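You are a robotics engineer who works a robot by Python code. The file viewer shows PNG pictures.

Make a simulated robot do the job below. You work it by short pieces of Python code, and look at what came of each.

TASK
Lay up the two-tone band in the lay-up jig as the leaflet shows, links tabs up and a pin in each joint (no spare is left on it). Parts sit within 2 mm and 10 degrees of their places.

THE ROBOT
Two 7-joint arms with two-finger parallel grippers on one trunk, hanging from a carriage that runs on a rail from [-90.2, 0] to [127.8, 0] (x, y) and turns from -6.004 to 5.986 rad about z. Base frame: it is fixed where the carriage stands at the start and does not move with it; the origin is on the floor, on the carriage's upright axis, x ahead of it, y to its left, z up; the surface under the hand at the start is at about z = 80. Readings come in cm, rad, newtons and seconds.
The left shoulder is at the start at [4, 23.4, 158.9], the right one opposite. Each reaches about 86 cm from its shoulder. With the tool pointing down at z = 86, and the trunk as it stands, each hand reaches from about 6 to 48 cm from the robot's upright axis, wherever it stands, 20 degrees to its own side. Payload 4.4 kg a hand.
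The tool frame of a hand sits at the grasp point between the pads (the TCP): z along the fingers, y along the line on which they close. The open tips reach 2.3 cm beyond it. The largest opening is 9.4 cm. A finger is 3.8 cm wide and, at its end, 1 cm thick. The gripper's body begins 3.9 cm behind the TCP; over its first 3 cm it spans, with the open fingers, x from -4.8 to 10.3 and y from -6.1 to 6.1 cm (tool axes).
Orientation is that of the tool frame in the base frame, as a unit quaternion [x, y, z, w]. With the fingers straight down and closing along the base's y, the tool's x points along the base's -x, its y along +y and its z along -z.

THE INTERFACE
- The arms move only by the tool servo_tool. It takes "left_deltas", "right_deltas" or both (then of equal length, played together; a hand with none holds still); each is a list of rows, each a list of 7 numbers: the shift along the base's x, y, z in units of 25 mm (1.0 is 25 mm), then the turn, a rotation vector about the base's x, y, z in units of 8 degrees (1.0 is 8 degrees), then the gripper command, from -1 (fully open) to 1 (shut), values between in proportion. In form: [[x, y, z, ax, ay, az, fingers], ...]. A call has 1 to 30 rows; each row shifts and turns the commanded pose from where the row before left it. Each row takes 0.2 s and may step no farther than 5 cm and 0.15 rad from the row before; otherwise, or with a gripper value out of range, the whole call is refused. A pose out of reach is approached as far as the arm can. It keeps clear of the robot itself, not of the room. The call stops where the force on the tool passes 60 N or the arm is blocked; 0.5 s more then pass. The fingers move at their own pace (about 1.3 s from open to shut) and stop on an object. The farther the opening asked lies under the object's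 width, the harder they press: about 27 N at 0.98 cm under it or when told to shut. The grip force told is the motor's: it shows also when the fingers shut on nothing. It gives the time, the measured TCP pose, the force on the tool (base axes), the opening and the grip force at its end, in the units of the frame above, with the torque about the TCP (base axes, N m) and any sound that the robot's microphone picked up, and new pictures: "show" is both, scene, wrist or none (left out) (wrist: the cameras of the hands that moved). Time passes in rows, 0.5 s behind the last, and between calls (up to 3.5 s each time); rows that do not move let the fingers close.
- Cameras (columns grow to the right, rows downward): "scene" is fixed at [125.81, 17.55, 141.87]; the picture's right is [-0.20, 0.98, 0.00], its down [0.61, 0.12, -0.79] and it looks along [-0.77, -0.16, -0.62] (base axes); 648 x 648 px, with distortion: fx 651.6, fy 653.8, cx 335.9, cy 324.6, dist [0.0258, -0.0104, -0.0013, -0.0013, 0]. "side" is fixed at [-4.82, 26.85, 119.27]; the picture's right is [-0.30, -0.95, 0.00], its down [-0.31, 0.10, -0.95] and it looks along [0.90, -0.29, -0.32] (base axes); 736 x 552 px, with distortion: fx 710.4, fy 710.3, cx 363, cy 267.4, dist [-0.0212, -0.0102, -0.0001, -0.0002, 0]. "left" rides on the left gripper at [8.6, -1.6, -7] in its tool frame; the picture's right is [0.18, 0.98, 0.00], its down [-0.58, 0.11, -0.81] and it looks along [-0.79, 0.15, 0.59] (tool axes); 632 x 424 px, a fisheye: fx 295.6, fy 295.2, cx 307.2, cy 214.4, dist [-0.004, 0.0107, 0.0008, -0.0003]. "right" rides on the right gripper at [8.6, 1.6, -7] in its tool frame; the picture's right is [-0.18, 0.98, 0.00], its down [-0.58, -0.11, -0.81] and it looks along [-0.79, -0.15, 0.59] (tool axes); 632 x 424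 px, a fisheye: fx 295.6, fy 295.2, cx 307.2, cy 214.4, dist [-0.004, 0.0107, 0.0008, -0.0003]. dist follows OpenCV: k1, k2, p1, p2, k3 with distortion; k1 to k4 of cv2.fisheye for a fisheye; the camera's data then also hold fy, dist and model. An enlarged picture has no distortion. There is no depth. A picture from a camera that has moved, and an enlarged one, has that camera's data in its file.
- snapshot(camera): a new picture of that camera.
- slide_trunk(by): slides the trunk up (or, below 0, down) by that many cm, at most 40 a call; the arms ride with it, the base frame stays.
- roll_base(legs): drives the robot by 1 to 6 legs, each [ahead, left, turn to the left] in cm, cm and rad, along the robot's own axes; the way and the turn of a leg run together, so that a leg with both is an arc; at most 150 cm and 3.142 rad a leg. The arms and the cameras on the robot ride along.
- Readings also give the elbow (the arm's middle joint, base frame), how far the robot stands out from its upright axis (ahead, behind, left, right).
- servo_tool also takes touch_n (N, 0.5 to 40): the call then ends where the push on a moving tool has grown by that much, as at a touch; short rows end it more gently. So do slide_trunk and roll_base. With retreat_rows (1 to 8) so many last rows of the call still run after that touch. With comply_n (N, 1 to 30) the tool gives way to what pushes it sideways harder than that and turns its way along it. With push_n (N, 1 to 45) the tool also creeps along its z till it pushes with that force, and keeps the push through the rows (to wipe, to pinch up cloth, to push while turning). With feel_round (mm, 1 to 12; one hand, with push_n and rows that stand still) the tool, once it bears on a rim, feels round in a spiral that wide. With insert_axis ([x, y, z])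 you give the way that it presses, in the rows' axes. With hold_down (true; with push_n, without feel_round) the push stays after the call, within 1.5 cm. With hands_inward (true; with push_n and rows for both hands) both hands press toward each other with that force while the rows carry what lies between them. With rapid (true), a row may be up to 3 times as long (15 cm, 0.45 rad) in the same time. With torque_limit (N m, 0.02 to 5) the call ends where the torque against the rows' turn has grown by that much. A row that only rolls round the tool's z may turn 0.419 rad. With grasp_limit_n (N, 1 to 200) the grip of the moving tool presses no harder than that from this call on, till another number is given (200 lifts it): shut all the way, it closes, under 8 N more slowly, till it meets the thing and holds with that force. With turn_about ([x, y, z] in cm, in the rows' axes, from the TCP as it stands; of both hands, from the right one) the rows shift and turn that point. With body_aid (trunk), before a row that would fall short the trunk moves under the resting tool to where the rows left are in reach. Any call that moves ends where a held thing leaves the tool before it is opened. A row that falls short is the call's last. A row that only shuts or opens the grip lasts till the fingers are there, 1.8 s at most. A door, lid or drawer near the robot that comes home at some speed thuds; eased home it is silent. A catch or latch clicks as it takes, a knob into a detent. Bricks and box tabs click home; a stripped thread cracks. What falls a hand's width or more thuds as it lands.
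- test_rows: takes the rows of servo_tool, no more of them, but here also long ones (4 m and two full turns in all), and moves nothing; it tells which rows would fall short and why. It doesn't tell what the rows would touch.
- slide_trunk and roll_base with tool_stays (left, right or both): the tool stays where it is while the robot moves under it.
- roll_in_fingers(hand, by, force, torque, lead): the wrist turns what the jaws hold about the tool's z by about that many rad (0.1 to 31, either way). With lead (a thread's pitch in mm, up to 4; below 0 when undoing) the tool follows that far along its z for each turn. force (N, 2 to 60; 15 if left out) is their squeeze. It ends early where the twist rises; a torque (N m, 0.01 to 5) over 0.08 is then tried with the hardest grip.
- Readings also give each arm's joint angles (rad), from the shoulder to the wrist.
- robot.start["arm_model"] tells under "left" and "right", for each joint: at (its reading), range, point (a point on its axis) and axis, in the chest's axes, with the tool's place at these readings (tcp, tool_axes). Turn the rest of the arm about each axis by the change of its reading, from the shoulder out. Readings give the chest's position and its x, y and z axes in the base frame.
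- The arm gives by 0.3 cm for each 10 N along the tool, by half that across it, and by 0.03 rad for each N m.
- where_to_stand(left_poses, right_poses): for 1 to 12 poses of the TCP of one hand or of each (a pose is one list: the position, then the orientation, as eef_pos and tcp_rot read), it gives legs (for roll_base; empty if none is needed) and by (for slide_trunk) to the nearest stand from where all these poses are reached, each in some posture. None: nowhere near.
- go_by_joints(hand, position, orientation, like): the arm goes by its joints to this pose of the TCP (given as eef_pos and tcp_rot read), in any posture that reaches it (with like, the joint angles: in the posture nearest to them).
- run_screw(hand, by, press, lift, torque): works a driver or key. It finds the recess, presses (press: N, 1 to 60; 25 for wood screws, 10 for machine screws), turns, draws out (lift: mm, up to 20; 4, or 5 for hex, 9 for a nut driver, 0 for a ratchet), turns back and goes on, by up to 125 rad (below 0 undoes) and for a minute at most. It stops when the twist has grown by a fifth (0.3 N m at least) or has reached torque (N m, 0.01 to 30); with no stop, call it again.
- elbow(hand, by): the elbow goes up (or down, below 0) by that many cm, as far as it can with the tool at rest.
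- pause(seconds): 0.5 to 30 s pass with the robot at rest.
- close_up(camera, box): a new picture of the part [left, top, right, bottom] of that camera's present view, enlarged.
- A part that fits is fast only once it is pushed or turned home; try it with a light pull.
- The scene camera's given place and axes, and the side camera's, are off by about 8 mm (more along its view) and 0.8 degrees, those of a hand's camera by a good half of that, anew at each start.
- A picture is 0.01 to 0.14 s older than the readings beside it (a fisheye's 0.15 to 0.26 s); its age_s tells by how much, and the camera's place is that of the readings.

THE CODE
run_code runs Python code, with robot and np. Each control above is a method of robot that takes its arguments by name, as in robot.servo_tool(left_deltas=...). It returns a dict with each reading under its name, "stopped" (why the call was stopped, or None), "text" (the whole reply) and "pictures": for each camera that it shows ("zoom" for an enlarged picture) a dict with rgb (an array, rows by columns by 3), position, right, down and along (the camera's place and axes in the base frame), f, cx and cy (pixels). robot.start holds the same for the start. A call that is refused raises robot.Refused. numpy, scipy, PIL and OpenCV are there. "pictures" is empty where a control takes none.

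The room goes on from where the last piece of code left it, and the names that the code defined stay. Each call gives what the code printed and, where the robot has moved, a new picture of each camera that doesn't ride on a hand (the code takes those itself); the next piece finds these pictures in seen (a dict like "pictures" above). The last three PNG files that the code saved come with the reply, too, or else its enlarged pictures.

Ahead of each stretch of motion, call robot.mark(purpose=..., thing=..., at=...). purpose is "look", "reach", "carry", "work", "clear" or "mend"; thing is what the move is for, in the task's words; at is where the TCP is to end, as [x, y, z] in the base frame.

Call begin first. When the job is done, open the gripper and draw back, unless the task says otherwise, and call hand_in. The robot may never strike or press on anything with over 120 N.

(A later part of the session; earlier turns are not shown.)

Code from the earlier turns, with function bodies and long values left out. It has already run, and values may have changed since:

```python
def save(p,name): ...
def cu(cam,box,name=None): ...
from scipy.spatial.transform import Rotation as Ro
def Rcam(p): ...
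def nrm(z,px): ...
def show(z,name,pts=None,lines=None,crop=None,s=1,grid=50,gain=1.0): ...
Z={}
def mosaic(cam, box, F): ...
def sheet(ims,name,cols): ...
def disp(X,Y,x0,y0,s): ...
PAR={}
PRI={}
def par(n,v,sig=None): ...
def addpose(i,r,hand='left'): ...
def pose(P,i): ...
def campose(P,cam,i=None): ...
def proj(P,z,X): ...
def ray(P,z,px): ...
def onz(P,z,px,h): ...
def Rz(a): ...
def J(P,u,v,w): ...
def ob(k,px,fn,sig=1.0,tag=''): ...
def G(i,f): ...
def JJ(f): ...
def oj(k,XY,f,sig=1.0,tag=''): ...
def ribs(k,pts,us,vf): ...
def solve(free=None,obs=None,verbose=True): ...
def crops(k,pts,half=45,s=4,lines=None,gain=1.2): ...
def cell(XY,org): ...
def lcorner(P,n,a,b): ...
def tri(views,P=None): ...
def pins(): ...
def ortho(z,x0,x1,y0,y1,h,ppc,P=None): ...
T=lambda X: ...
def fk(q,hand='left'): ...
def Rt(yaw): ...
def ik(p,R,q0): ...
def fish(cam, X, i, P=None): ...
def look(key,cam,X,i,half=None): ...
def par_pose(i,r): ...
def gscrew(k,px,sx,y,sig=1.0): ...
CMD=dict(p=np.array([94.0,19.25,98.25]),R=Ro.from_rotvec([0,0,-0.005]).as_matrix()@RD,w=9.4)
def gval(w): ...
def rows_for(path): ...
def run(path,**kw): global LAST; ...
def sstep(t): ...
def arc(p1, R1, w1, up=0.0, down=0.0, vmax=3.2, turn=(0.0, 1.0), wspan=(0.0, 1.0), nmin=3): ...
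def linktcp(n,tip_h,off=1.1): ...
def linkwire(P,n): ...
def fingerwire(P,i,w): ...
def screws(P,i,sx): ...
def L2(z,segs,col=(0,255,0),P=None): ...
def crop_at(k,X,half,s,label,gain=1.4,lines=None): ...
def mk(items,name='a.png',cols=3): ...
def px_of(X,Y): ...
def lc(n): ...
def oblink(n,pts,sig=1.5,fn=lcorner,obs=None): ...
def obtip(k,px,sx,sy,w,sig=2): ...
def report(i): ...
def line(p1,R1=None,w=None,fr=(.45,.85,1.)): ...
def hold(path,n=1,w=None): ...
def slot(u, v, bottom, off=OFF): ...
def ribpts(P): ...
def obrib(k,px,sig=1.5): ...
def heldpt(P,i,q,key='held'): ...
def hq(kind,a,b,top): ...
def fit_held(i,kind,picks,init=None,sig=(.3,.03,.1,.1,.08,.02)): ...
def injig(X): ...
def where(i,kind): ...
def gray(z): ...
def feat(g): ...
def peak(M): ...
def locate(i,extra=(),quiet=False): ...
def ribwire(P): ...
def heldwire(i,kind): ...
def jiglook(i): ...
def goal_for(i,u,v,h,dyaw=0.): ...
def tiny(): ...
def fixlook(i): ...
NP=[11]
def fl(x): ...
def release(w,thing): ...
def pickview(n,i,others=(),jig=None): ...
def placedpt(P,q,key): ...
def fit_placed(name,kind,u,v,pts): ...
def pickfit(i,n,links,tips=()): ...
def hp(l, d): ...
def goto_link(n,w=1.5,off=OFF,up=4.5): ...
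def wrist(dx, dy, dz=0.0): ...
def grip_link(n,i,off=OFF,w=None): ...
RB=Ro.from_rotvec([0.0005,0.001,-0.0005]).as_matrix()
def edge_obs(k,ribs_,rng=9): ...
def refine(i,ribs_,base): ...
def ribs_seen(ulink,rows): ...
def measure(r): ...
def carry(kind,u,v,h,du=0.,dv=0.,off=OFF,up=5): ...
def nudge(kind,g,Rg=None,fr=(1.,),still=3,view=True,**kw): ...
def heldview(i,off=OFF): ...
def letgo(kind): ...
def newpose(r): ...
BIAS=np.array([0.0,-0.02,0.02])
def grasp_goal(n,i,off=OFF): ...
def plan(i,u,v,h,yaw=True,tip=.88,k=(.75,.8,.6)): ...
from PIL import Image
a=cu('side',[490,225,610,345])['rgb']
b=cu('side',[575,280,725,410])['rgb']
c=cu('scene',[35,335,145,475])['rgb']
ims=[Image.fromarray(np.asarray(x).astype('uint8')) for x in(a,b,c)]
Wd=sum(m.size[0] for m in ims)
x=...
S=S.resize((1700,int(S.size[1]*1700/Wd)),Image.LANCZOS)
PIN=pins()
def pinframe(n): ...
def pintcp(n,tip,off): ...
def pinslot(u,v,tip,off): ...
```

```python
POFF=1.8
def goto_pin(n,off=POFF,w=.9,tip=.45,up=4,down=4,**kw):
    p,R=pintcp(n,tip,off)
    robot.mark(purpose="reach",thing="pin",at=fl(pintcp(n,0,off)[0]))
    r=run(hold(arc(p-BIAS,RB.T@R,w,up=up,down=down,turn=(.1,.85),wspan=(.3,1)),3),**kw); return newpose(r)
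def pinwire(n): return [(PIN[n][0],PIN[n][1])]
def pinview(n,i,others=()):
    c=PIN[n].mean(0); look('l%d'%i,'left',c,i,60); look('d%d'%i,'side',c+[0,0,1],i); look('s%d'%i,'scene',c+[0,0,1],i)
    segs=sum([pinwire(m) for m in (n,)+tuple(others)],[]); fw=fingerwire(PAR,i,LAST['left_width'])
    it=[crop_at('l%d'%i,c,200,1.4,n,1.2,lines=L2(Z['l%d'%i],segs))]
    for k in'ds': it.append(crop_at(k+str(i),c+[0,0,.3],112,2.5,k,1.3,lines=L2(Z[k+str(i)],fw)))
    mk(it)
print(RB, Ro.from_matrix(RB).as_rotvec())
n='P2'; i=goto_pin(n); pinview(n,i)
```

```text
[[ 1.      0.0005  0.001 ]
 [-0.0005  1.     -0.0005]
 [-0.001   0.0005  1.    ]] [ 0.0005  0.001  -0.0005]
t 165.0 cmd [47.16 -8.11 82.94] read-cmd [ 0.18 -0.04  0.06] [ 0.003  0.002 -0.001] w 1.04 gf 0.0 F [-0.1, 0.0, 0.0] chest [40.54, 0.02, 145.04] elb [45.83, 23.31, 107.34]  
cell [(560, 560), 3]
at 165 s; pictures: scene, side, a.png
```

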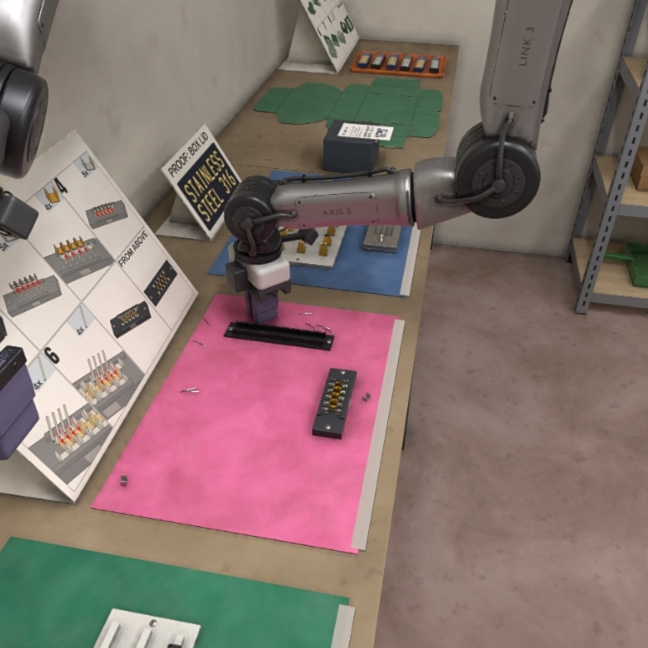

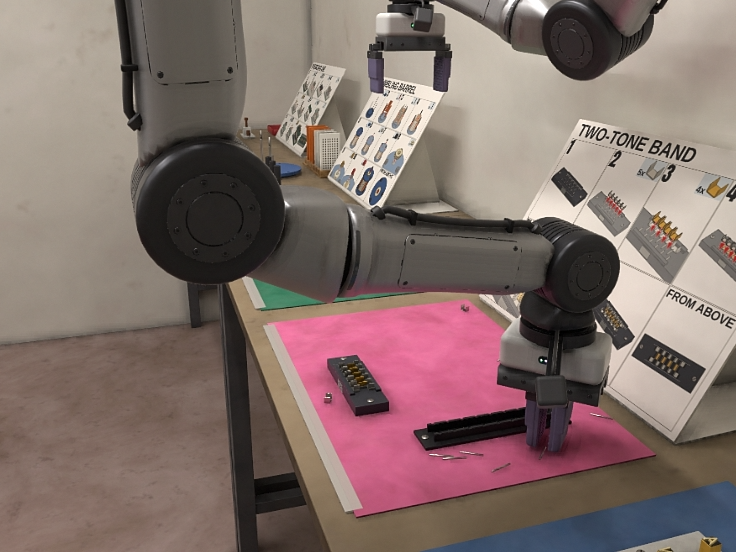

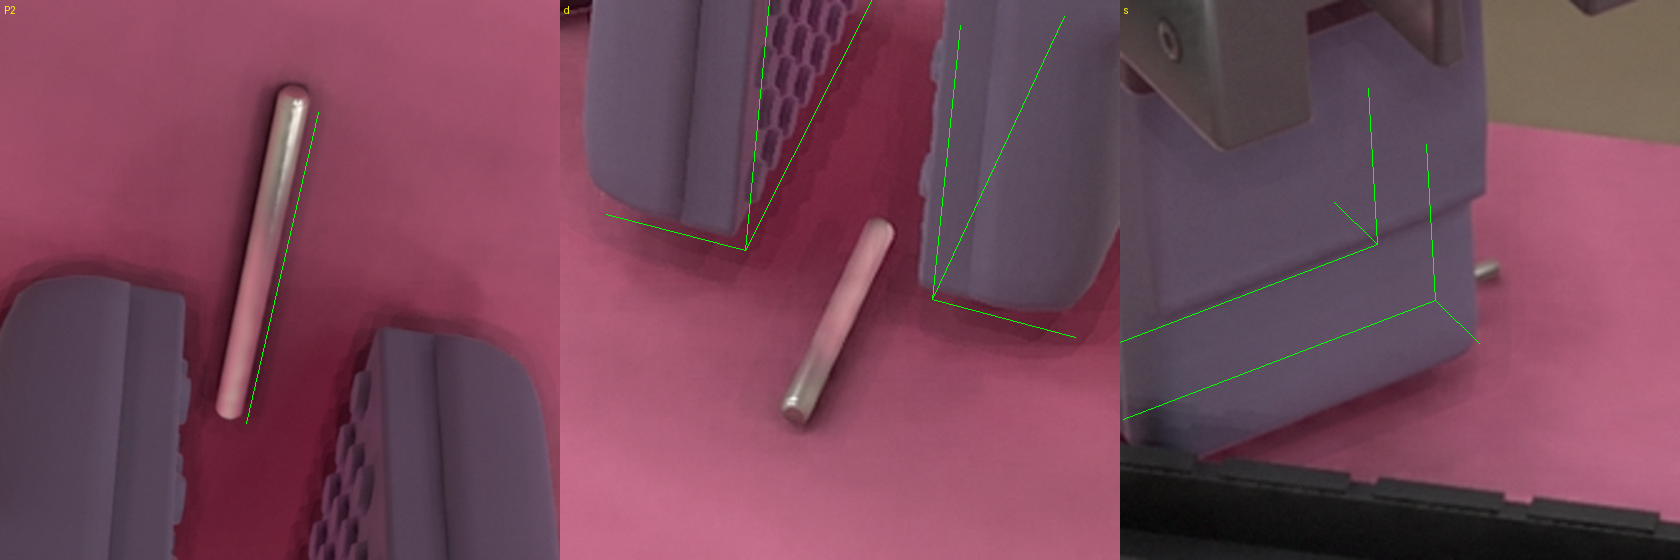

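```python
HL=1.07; PR=.09
def matpin(P,n,s):
    q=P['m'+n]; return np.array([q[0]+s*HL*np.cos(q[2]),q[1]+s*HL*np.sin(q[2]),P['zmat'][0]+PR+q[3]+s*q[4]])
def pinfit(i,n,pts,tips=(),sz=.005,others={}):
    obs=[]; free=['dp_%d'%i]
    for m,ps in {n:pts,**others}.items():
        c,a=pinframe(m); par('m'+m,[c[0],c[1],a,c[2]-PAR['zmat'][0]-PR if sz>.01 else 0,(PIN[m][1,2]-PIN[m][0,2])/2 if sz>.01 else 0],np.array([.03,.03,.02,sz,sz])); free.append('m'+m)
        for XY in ps:
            k,px=px_of(*XY); s=min((1,-1),key=lambda s:np.linalg.norm(proj(PAR,Z[k],matpin(PAR,m,s))-px))
            obs.append((k,px,lambda P,s=s,m=m:matpin(P,m,s),1.5 if k[0]=='l' else 1.,'pin'))
    w=LAST['left_width']
    for XY,sx,sy in tips:
        k,px=px_of(*XY); obs.append((k,px,G(i,lambda p,sx=sx,sy=sy:(sx*p['xt'],sy*(p['yp']-4.705+w/2),p['zt'])),1.,'tip'))
    SD=solve(free,obs); report(i); p,R=pose(PAR,i)
    print('sd',SD['dp_%d'%i][:3])
    for m in free[1:]: print(m,PAR[m],'in tool',[np.round(R.T@(matpin(PAR,m[1:],s)-p),3).tolist() for s in(-1,1)])
pinfit(i,n,[(293,99),(230,407),(880,232),(796,411)],[((735,236),1,1),((919,285),1,-1)])
```

```text
pin/l82 3.2; pin/d82 1.0; tip/d82 0.7
pose [47.3256 -8.131  82.9545] minus cmd [ 0.1695 -0.0202  0.0186] rot [ 0.004   0.0024 -0.0015] tip over mat 0.449
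sd [0.0322 0.0231 0.028 ]
mP2 [45.857  -6.8833  2.3677  0.0004 -0.0086] in tool [[0.843, -0.141, 2.652], [2.983, -0.149, 2.677]]
at 165 s; pictures: none, as the robot has not moved
```

```python
def pin_goal(n,i,off=POFF,tip=0.,k=(.75,.8,.6),dy=0.,dyaw=0.):
    q=PAR['m'+n]; R=Rt(q[2]-np.pi+dyaw); p=np.r_[q[:2]-off*np.array([np.cos(q[2]),np.sin(q[2])]),PAR['zmat'][0]+2.3+tip]+R[:,1]*dy
    o=pose(PAR,i)[0]-CMD['p']; g=p-(np.array(k)*o+(1-np.array(k))*BIAS)
    Rg=RB.T@R
    if np.linalg.norm(Ro.from_matrix(Rg@CMD['R'].T).as_rotvec())<.02: Rg=CMD['R']
    return g,Rg
g,Rg=pin_goal(n,i,tip=-.01); print(g-CMD['p'])
r=run(hold(hold(line(g,Rg,fr=(.6,1.)),1),1,w=.01),grasp_limit_n=6)
i=newpose(r); pinview(n,i)
```

```text
[-0.1388 -0.0104 -0.4592]
t 167.2 cmd [47.02 -8.12 82.48] read-cmd [ 0.05 -0.08 -0.01] [ 0.004 -0.001 -0.002] w 0.07 gf 26.7 F [0.6, -0.1, 0.6] chest [40.54, 0.02, 145.01] elb [46.2, 23.16, 107.53]  
cell [(560, 560), 3]
at 167 s; pictures: scene, side, a.png
```

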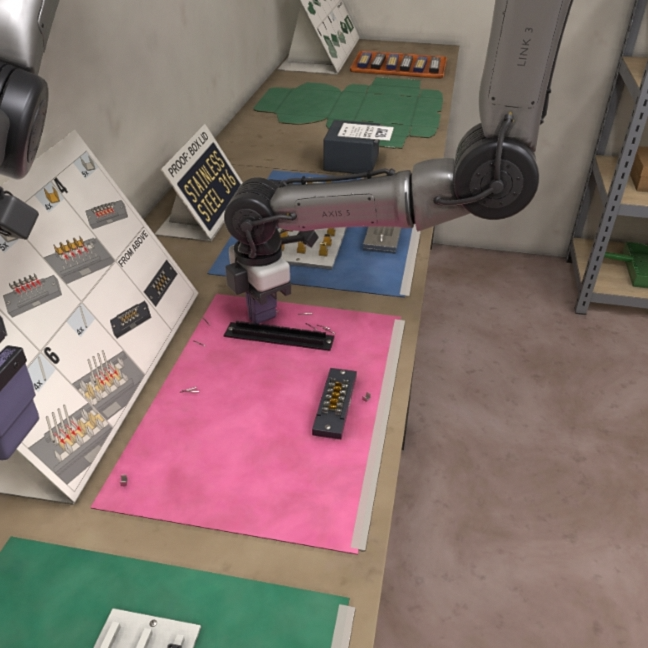

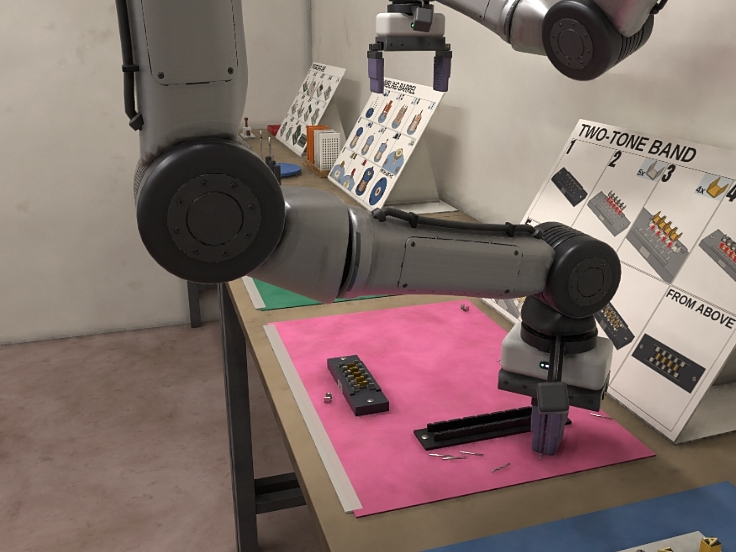

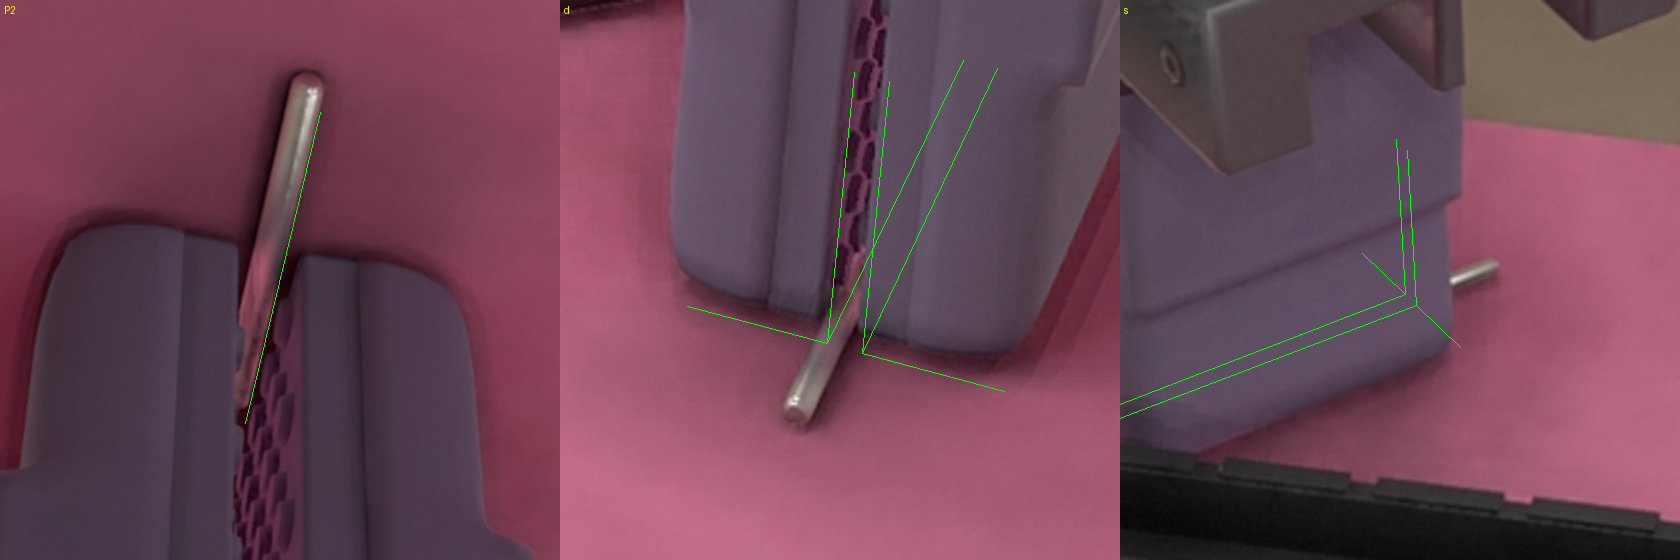

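```python
pinfit(i,n,[(307,87),(797,411),(1490,267)],[((823,318),1,1),((858,329),1,-1)])
c=matpin(PAR,n,0)
sheet([crop_at('l%d'%i,c,140,3,'l',1.5)[0],crop_at('d%d'%i,c+[0,0,.1],70,6,'d',1.5)[0]],'a.png',2)
print(robot.pause(seconds=.5)['text'][:420]) if False else None
print(LAST['left_mean force'] if 'left_mean force' in LAST else LAST.keys())
```

```text
pin/l83 0.2; pin/d83 0.6; pin/s83 0.4; tip/d83 0.3
pose [47.1829 -8.2015 82.5619] minus cmd [ 0.1656 -0.0803  0.0852] rot [ 0.0043 -0.0006 -0.0019] tip over mat 0.056
sd [0.0312 0.0216 0.029 ]
mP2 [45.8473 -6.8641  2.3709 -0.0012 -0.0012] in tool [[0.817, 0.014, 2.267], [2.957, -0.001, 2.273]]
[-0.02, -0.05, 0.06]
at 167 s; pictures: a.png
```

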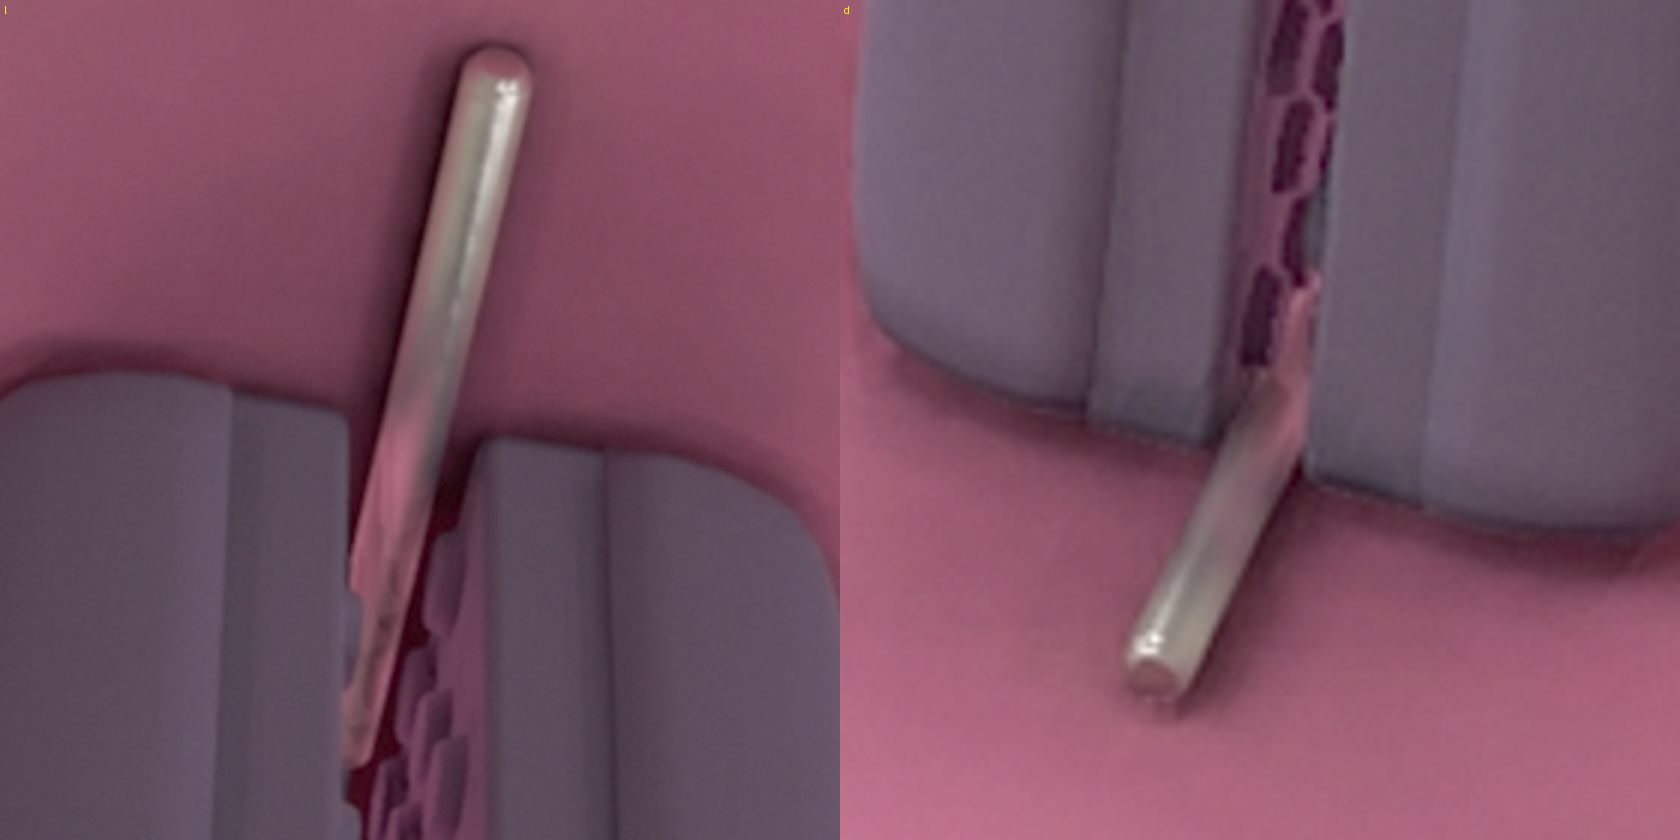

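```python
HP={}
def heldpin_from(i,n):
    p,R=pose(PAR,i); e=[R.T@(matpin(PAR,n,s)-p) for s in(-1,1)]; c=(e[0]+e[1])/2
    par('hp',[c[0],0,c[2],0,(e[1][2]-e[0][2])/2/HL],np.array([.05,.015,.04,.008,.03])); return c
def hpin(P,i,s):
    q=P['hp']; p,R=pose(P,i); d=np.array([1,q[3],q[4]]); d/=np.linalg.norm(d); return p+R@(q[:3]+s*HL*d)
def carry_pin(u,tip=1.02,du=0.,dv=0.,up=4.5,**kw):
    off=PAR['hp'][0]; p,R=pinslot(u+du,dv,tip,off)
    robot.mark(purpose="carry",thing="pin",at=fl(pinslot(u,0,.9,off)[0]))
    r=run(hold(arc(p-BIAS,RB.T@R,CMD['w'],up=up,down=3.5,turn=(.1,.85)),3),**kw); return newpose(r)
def slotlook(i):
    X=hpin(PAR,i,.6); look('l%d'%i,'left',X+[0,0,-.3],i,52); look('d%d'%i,'side',X+[0,0,1.5],i); look('s%d'%i,'scene',X+[0,0,1],i); return X
def slotview(i,wire=True):
    X=slotlook(i); pw=[(hpin(PAR,i,-1),hpin(PAR,i,1))]; fw=fingerwire(PAR,i,LAST['left_width'])
    it=[crop_at('l%d'%i,X+[0,0,-.3],210,2,'l',1.4,lines=L2(Z['l%d'%i],ribwire(PAR)) if wire else None)]
    for k in'ds': it.append(crop_at(k+str(i),X+[0,-.3,0],70,6,k,1.6))
    mk(it,cols=2)
print(heldpin_from(i,n))
i=carry_pin(2.1); slotview(i)
```

```text
[1.8866 0.0067 2.2702]
t 170.3 cmd [65.93  4.71 84.69] read-cmd [-0.12 -0.17 -0.01] [ 0.001  0.001 -0.001] w 0.09 gf 26.8 F [0.0, 0.6, -0.4] chest [40.75, 0.04, 145.18] elb [60.96, 34.64, 113.1]  
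cell [(840, 840), 2]
at 170 s; pictures: scene, side, a.png
```

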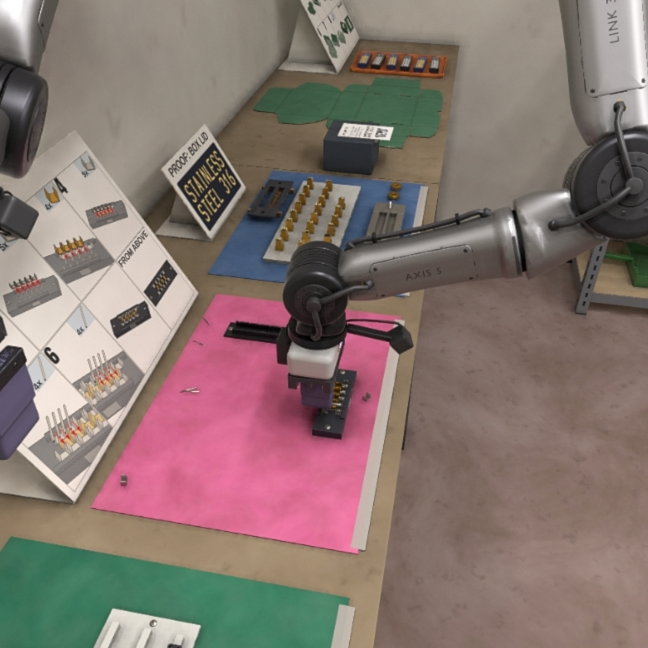

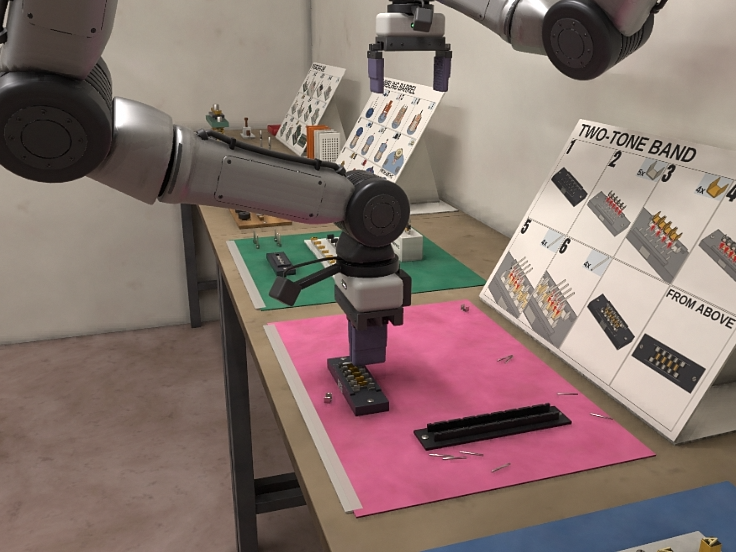

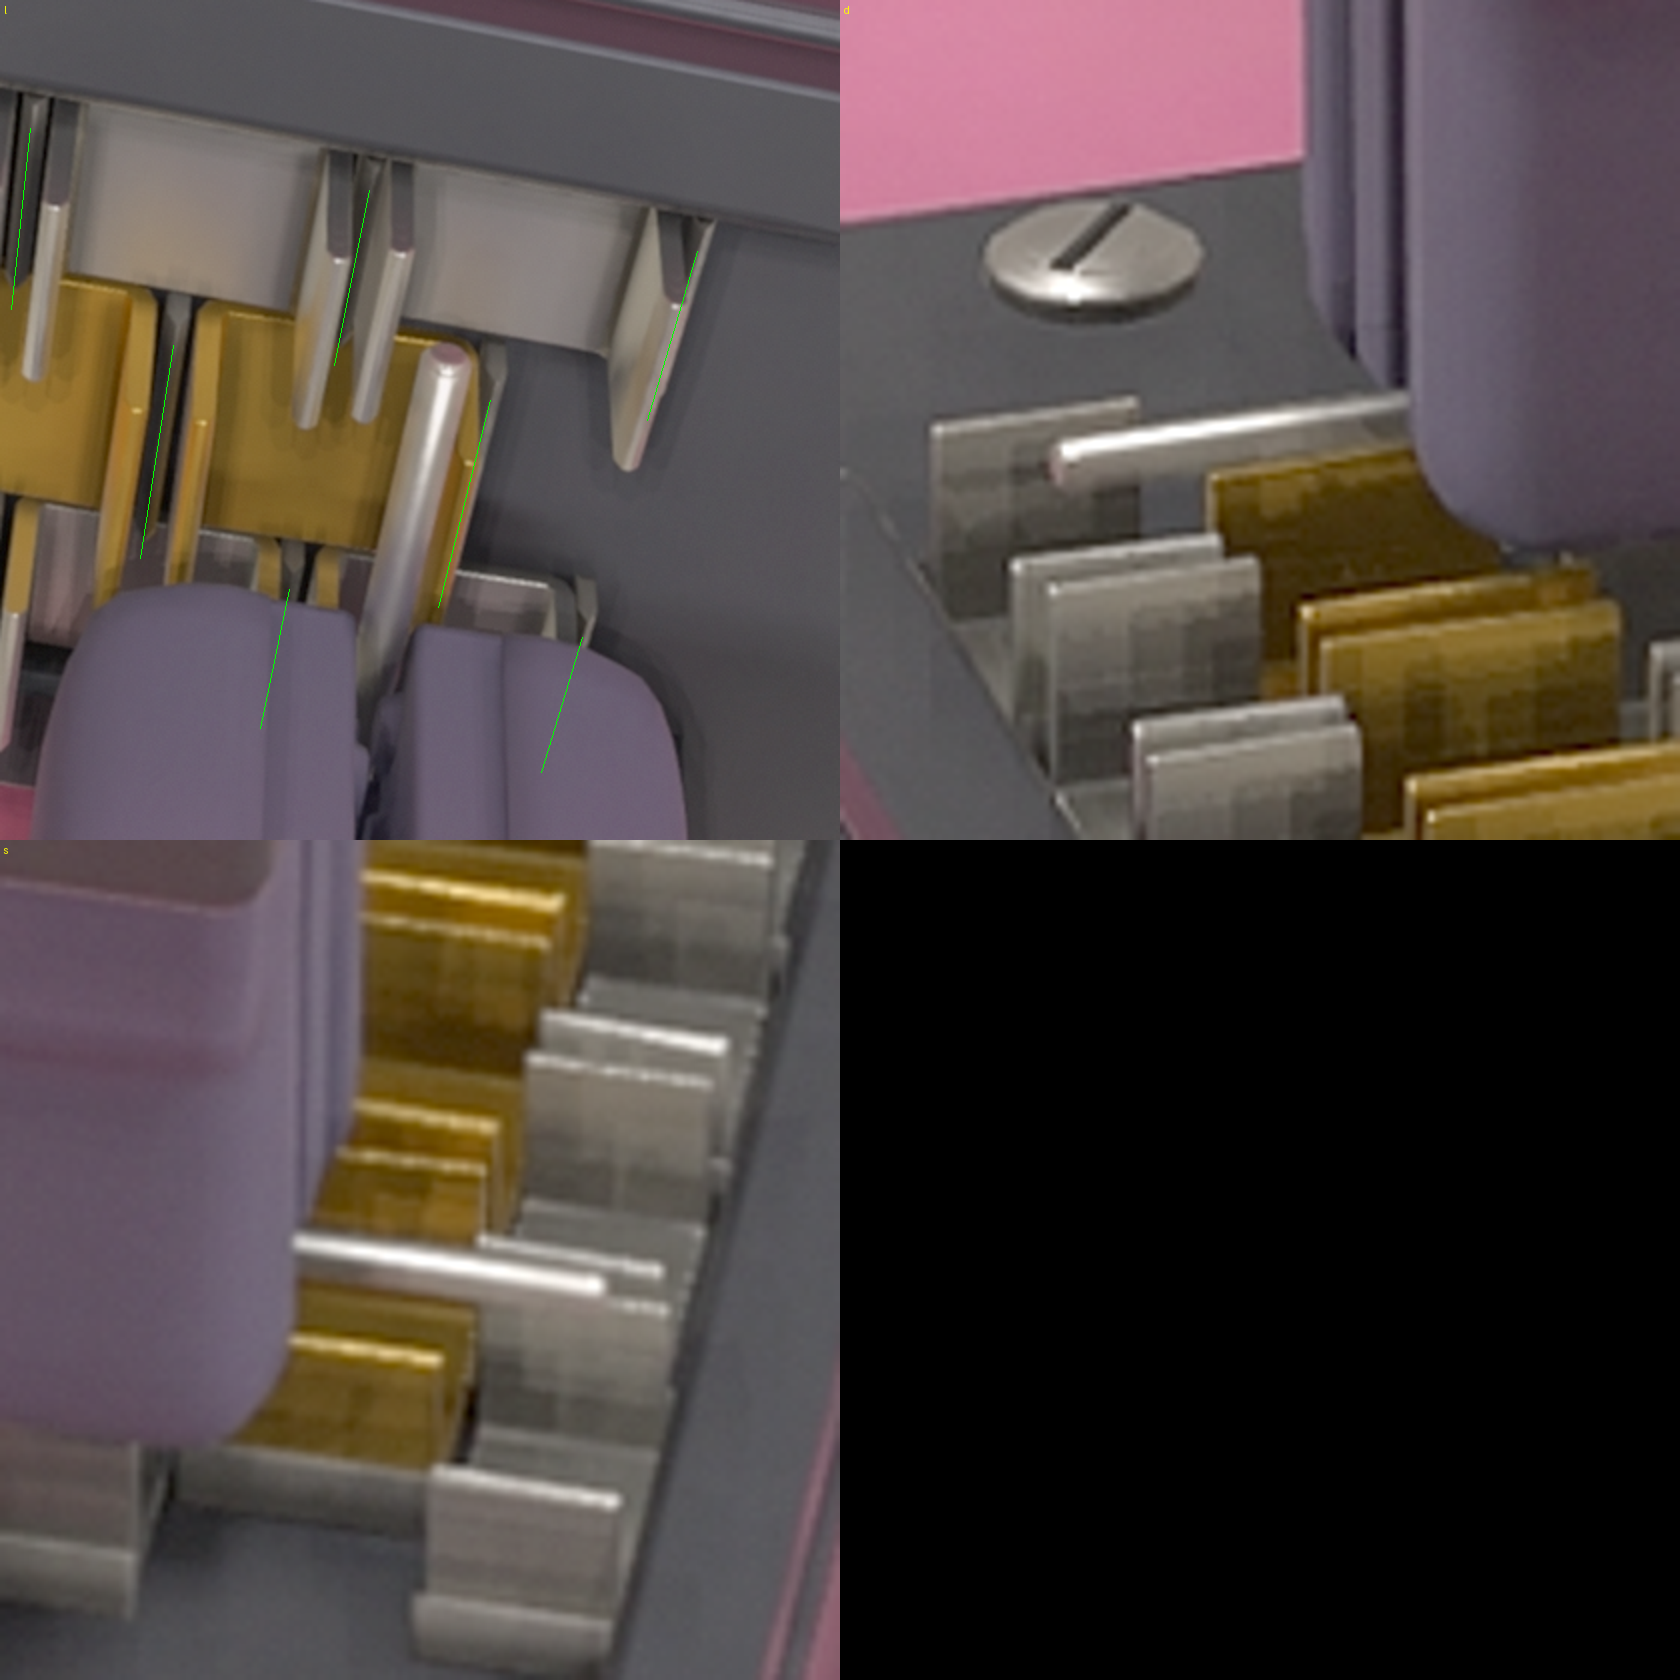

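```python
LINKS={}
for row,v,us,kind in(('F',.862,(2.4,1.2,0,-1.2,-2.4),'S'),('M',0,(1.8,.6,-.6,-1.8),'G'),('B',-.862,(2.4,1.2,0,-1.2,-2.4),'S')):
    for u in us: nm='L%s%+.1f'%(row,u); LINKS[nm]=kind; par(nm,[u,v,0,0],np.array([.03,.03,.02,.01]))
def tabpt(P,nm,a,b):
    q=P[nm]; d=P[LINKS[nm]+'d']; x=Rz(q[2])@np.array([a*d[0]/2,b*d[1]/2,0]); return J(P,q[0]+x[0],q[1]+x[1],d[2]+q[3])
def tabobs(pts,rows='FM'):
    obs=[];used=set()
    for XY in pts:
        k,px=px_of(*XY[:2]); cand=[(nm,a,b) for nm in LINKS if nm[1] in (XY[2] if len(XY)>2 else rows) for a in(1,-1) for b in(1,-1)]
        if len(XY)>3: cand=[c for c in cand if c[2]==XY[3]]
        e=[np.linalg.norm(proj(PAR,Z[k],tabpt(PAR,*c))-px) for c in cand]; c=cand[int(np.argmin(e))]; used.add(c[0])
        obs.append((k,px,lambda P,c=c:tabpt(P,*c),1.2 if k[0]=='l' else .5,'tab')); 
        if min(e)>(30 if k[0]=='l' else 4): print('far',XY,c,round(min(e),1))
    return obs,sorted(used)
PL=1.16/HL
def pinstate(i):
    e=[injig(hpin(PAR,i,s*PL)) for s in(-1,1)]; c=(e[0]+e[1])/2; p,R=pose(PAR,i)
    print('pin centre',np.round(c,3),'ends',np.round(e[0],3),np.round(e[1],3),'tip h %.3f'%injig(p+R@[0,0,2.3])[2]); return c,e
def slotfit(i,ends,tabs,links=False):
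    obs,used=tabobs(tabs)
    for XY in ends:
        k,px=px_of(*XY); obs.append((k,px,lambda P:hpin(P,i,PL),1.2 if k[0]=='l' else .5,'pin'))
    SD=solve(['dp_%d'%i,'hp']+(used if links else []),obs); report(i); print('hp',PAR['hp'],'sd pose',SD['dp_%d'%i][:3])
    if links:
        for u in used: print(u,np.round(PAR[u],3))
    return pinstate(i)
PAR['dp_%d'%i]=np.array([0,-.2,0,0,0,0.])
tabs=[(56,206,'F',1),(33,377,'F',-1),(338,258,'F',1),(306,425,'F',-1),(401,252,'F',1),(365,418,'F',-1),(675,302,'F',1),(626,467,'F',-1),(135,411,'M',1),(202,422,'M',1),(467,462,'M',1),
 (935,428,'F'),(1137,400,'F'),(1014,562,'F'),(1220,537,'F'),(1052,586,'F'),(1258,560,'F'),(1137,723,'F'),(1343,700,'F'),(1149,757,'F'),(1358,728,'F'),(1210,475,'M'),(1302,607,'M'),(1592,568,'M'),(1322,643,'M'),(1617,603,'M'),
 (434,1468,'F'),(620,1497,'F'),(668,1305,'F'),(479,1238,'F'),(662,1267,'F'),(528,1054,'F'),(712,1079,'F'),(544,1015,'F'),(726,1043,'F'),(442,1356,'M'),(486,1165,'M'),(497,1123,'M')]
c,e=slotfit(i,[(449,356),(1057,468),(607,1291)],tabs,links=True)
```

```text
tab/l84 0.9; tab/d84 0.3; tab/s84 0.2; pin/l84 1.2; pin/d84 0.7; pin/s84 0.3
pose [65.9232  4.5913 84.7141] minus cmd [-0.0104 -0.1144  0.0221] rot [ 0.0003  0.0006 -0.0005] tip over mat 2.208
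hp [ 1.8305 -0.0004  2.2845 -0.0001  0.0122] sd pose [0.0095 0.0175 0.0261]
LF+0.0 [ 0.007  0.834 -0.009  0.02 ]
LF+1.2 [ 1.192  0.813 -0.005  0.023]
LF+2.4 [ 2.371  0.872 -0.007  0.023]
LM+0.6 [ 0.579 -0.046 -0.003  0.016]
LM+1.8 [ 1.807 -0.035  0.016  0.023]
pin centre [ 2.09  -0.151  1.037] ends [ 2.09  -1.311  1.052] [2.089 1.009 1.023] tip h 1.022
at 170 s; pictures: none, as the robot has not moved
```

```python
def slot_u(u):
    g=min((n for n in LINKS if n[1]=='M'),key=lambda n:abs(PAR[n][0]-u)); s=min((n for n in LINKS if n[1]=='F'),key=lambda n:abs(PAR[n][0]-u))
    return (PAR[g][0]+PAR[s][0])/2
def pin_move(i,u,tip=.9,v=0.,k=(.85,.85,.7)):
    p,R=pose(PAR,i); c=injig(hpin(PAR,i,0)); th=injig(p+R@[0,0,2.3])[2]; o=p-CMD['p']
    d=np.array([u-c[0],v-c[1],tip-th])+(1-np.array(k))*(o-np.array([0,-.05,0])); print('move',d); return CMD['p']+d
def pin_nudge(g,Rg=None,still=4):
    r=run(hold(line(g,Rg,fr=(1.,)),still)); i=newpose(r); slotview(i,False); return i
print(slot_u(2.1))
g=pin_move(i,slot_u(2.1)); i=pin_nudge(g)
```

```text
2.0892716376294658
move [-0.0019  0.1412 -0.1154]
t 171.4 cmd [65.93  4.85 84.58] read-cmd [-0.07 -0.22 -0.03] [0.    0.001 0.002] w 0.09 gf 27.3 F [0.3, 0.3, -0.1] chest [40.75, 0.04, 145.18] elb [60.9, 34.64, 113.36]  
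cell [(840, 840), 2]
at 171 s; pictures: scene, side, a.png
```

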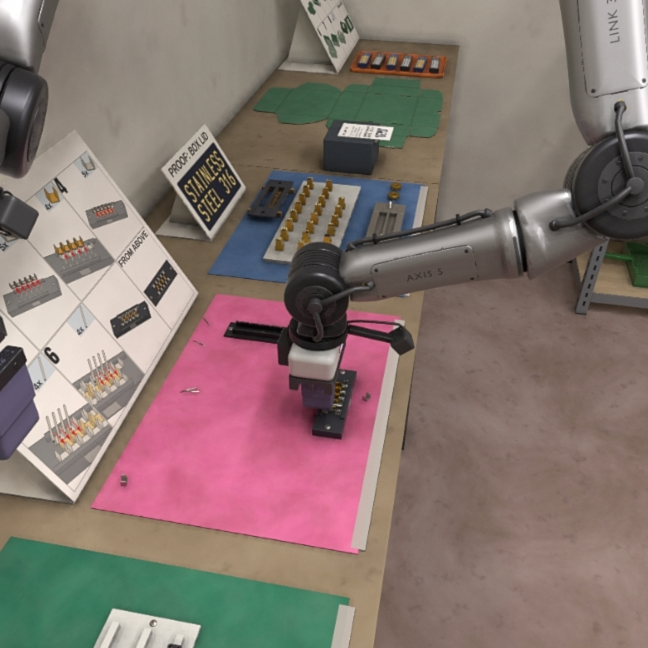

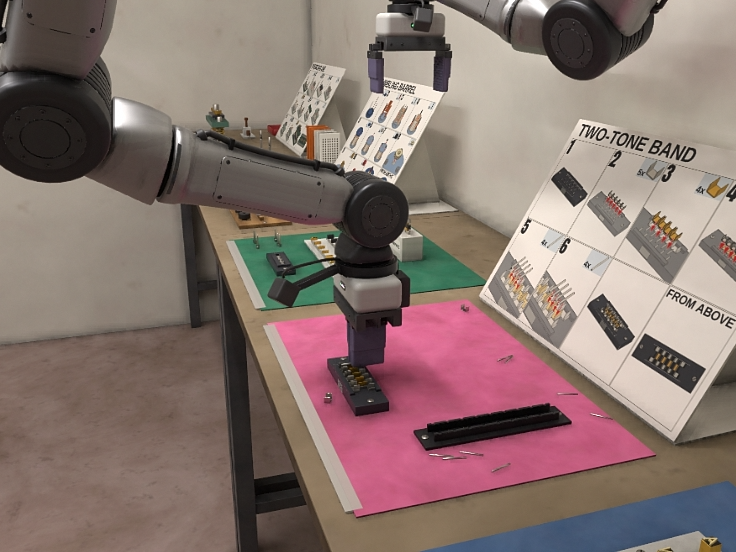

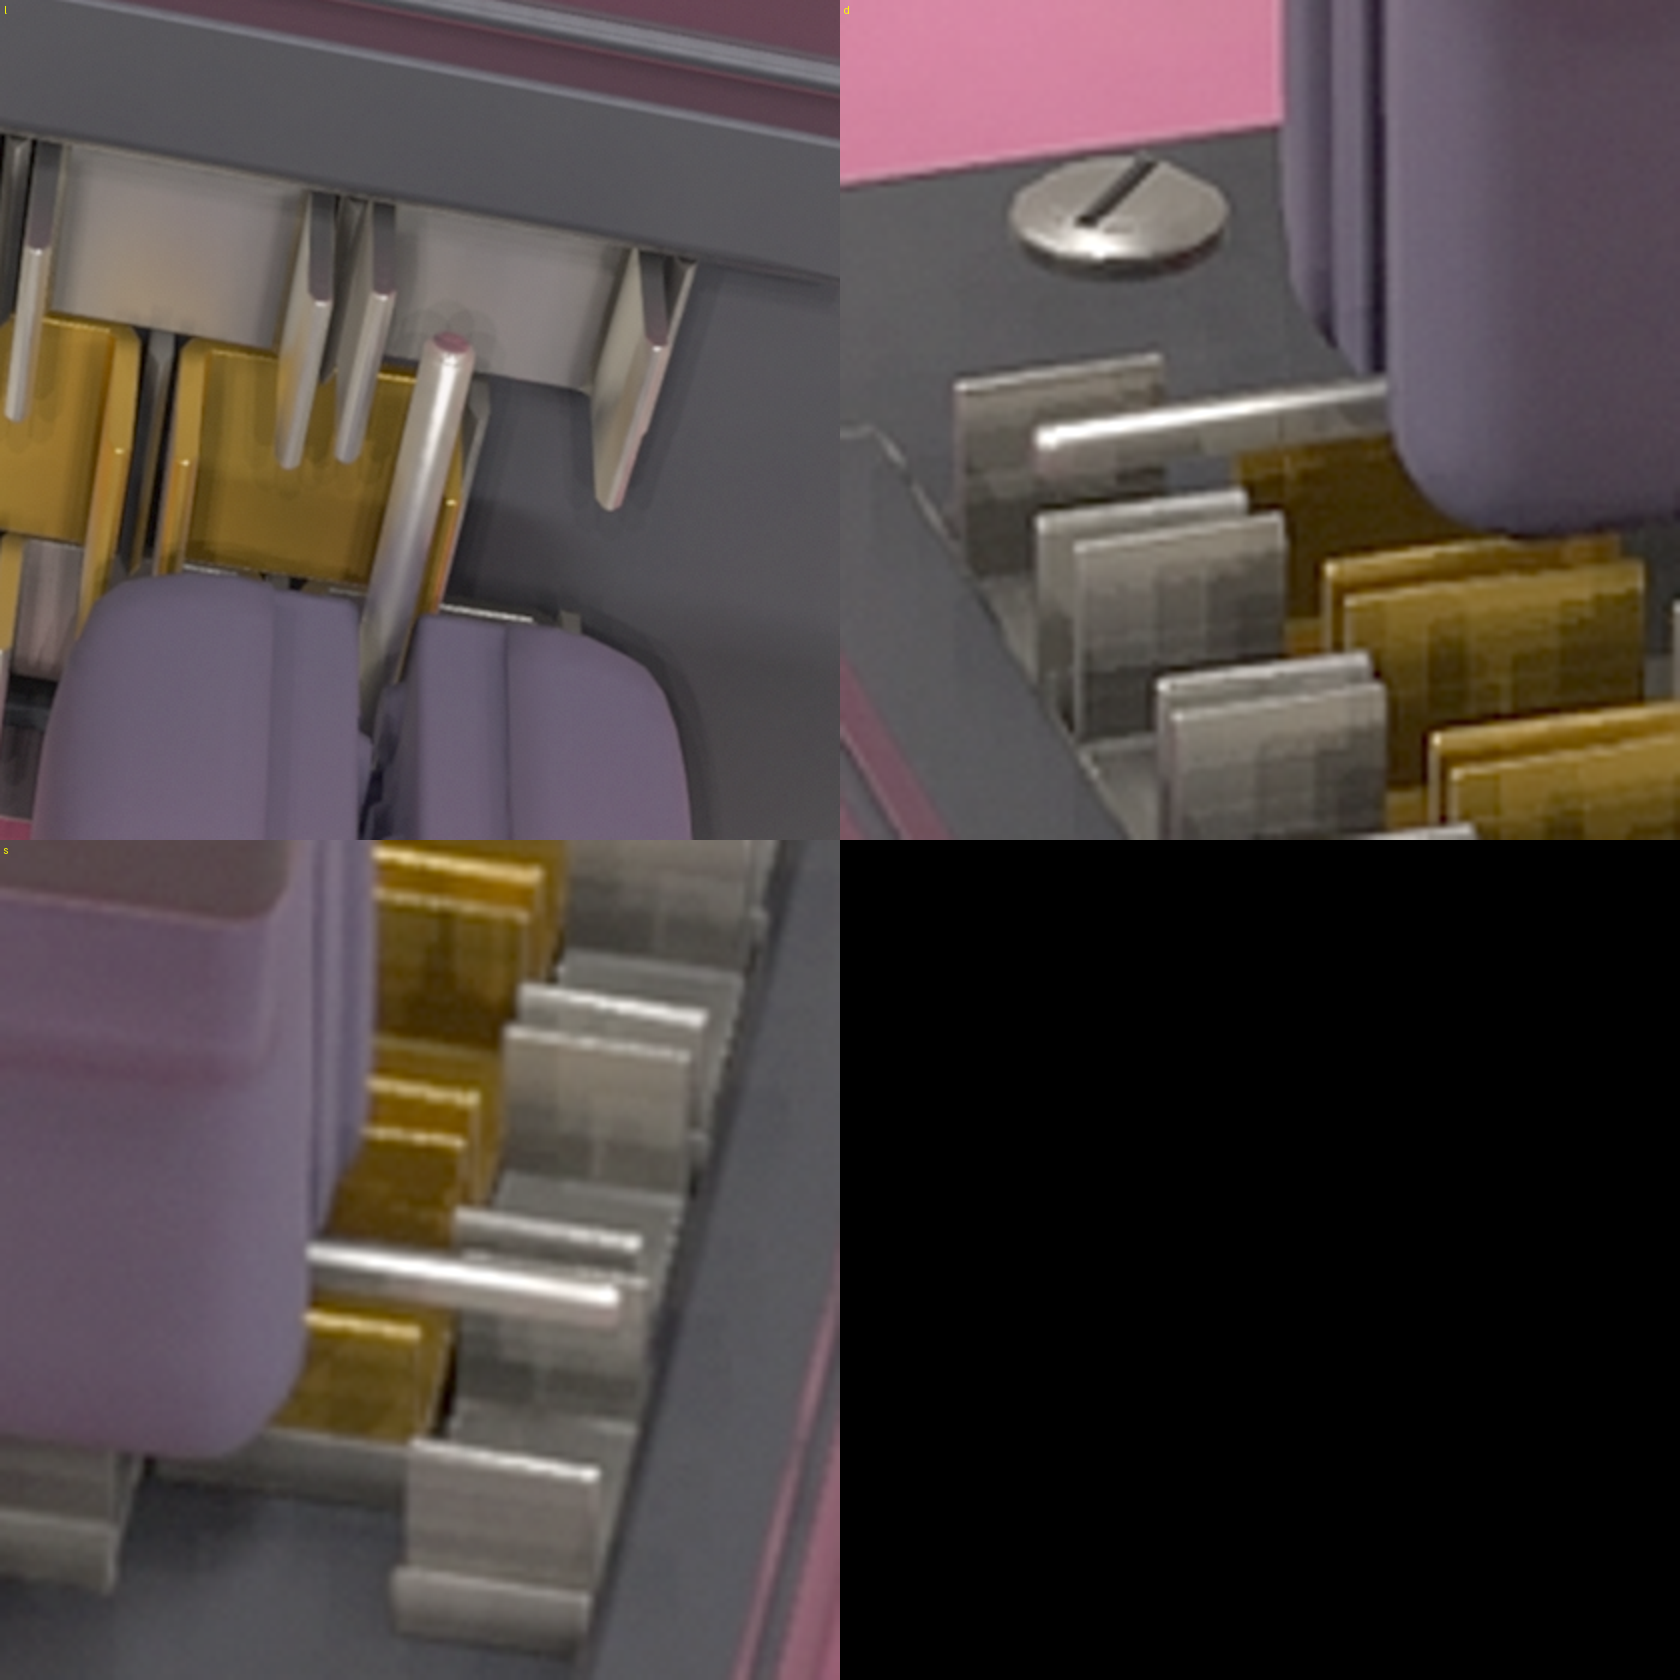

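```python
PRI['hp']=(PAR['hp'].copy(),np.array([.01,.005,.01,.003,.01]))
c,e=slotfit(i,[(452,344),(1036,451),(620,1305)],[(38,249,'F',1),(15,417,'F',-1),(321,301,'F',1),(288,465,'F',-1),(385,293,'F',1),(347,459,'F',-1),(659,345,'F',1),(609,506,'F',-1),(119,452,'M',1),(185,463,'M',1),(451,503,'M',1)])
```

```text
tab/l85 0.9; pin/l85 0.5; pin/d85 0.0; pin/s85 0.2
pose [65.9753  4.7312 84.5957] minus cmd [ 0.0435 -0.1157  0.0191] rot [0.0007 0.0003 0.0019] tip over mat 2.090
hp [1.83   0.0014 2.2836 0.0006 0.0112] sd pose [0.0078 0.0098 0.0133]
pin centre [ 2.139 -0.011  0.92 ] ends [ 2.142 -1.171  0.933] [2.137 1.149 0.908] tip h 0.904
at 171 s; pictures: none, as the robot has not moved
```

```python
def pin_letgo(w=.9):
    r=run(release(w,"pin")); i0=NP[0]; i=newpose(r); PAR['dp_%d'%i]=PAR['dp_%d'%i0].copy(); X=slotlook(i)
    mk([crop_at('l%d'%i,X+[0,0,-.5],210,2,'l',1.4),crop_at('s%d'%i,X+[0,-.3,-.3],70,6,'s',1.6)],cols=2); return i
i=pin_letgo()
```

```text
t 172.2 cmd [65.93  4.85 84.58] read-cmd [-0.08 -0.22 -0.04] [0.    0.001 0.002] w 0.95 gf 0.1 F [-0.1, -0.2, 0.2] chest [40.75, 0.04, 145.18] elb [60.9, 34.64, 113.36]  
cell [(840, 840), 2]
at 172 s; pictures: scene, side, a.png
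```

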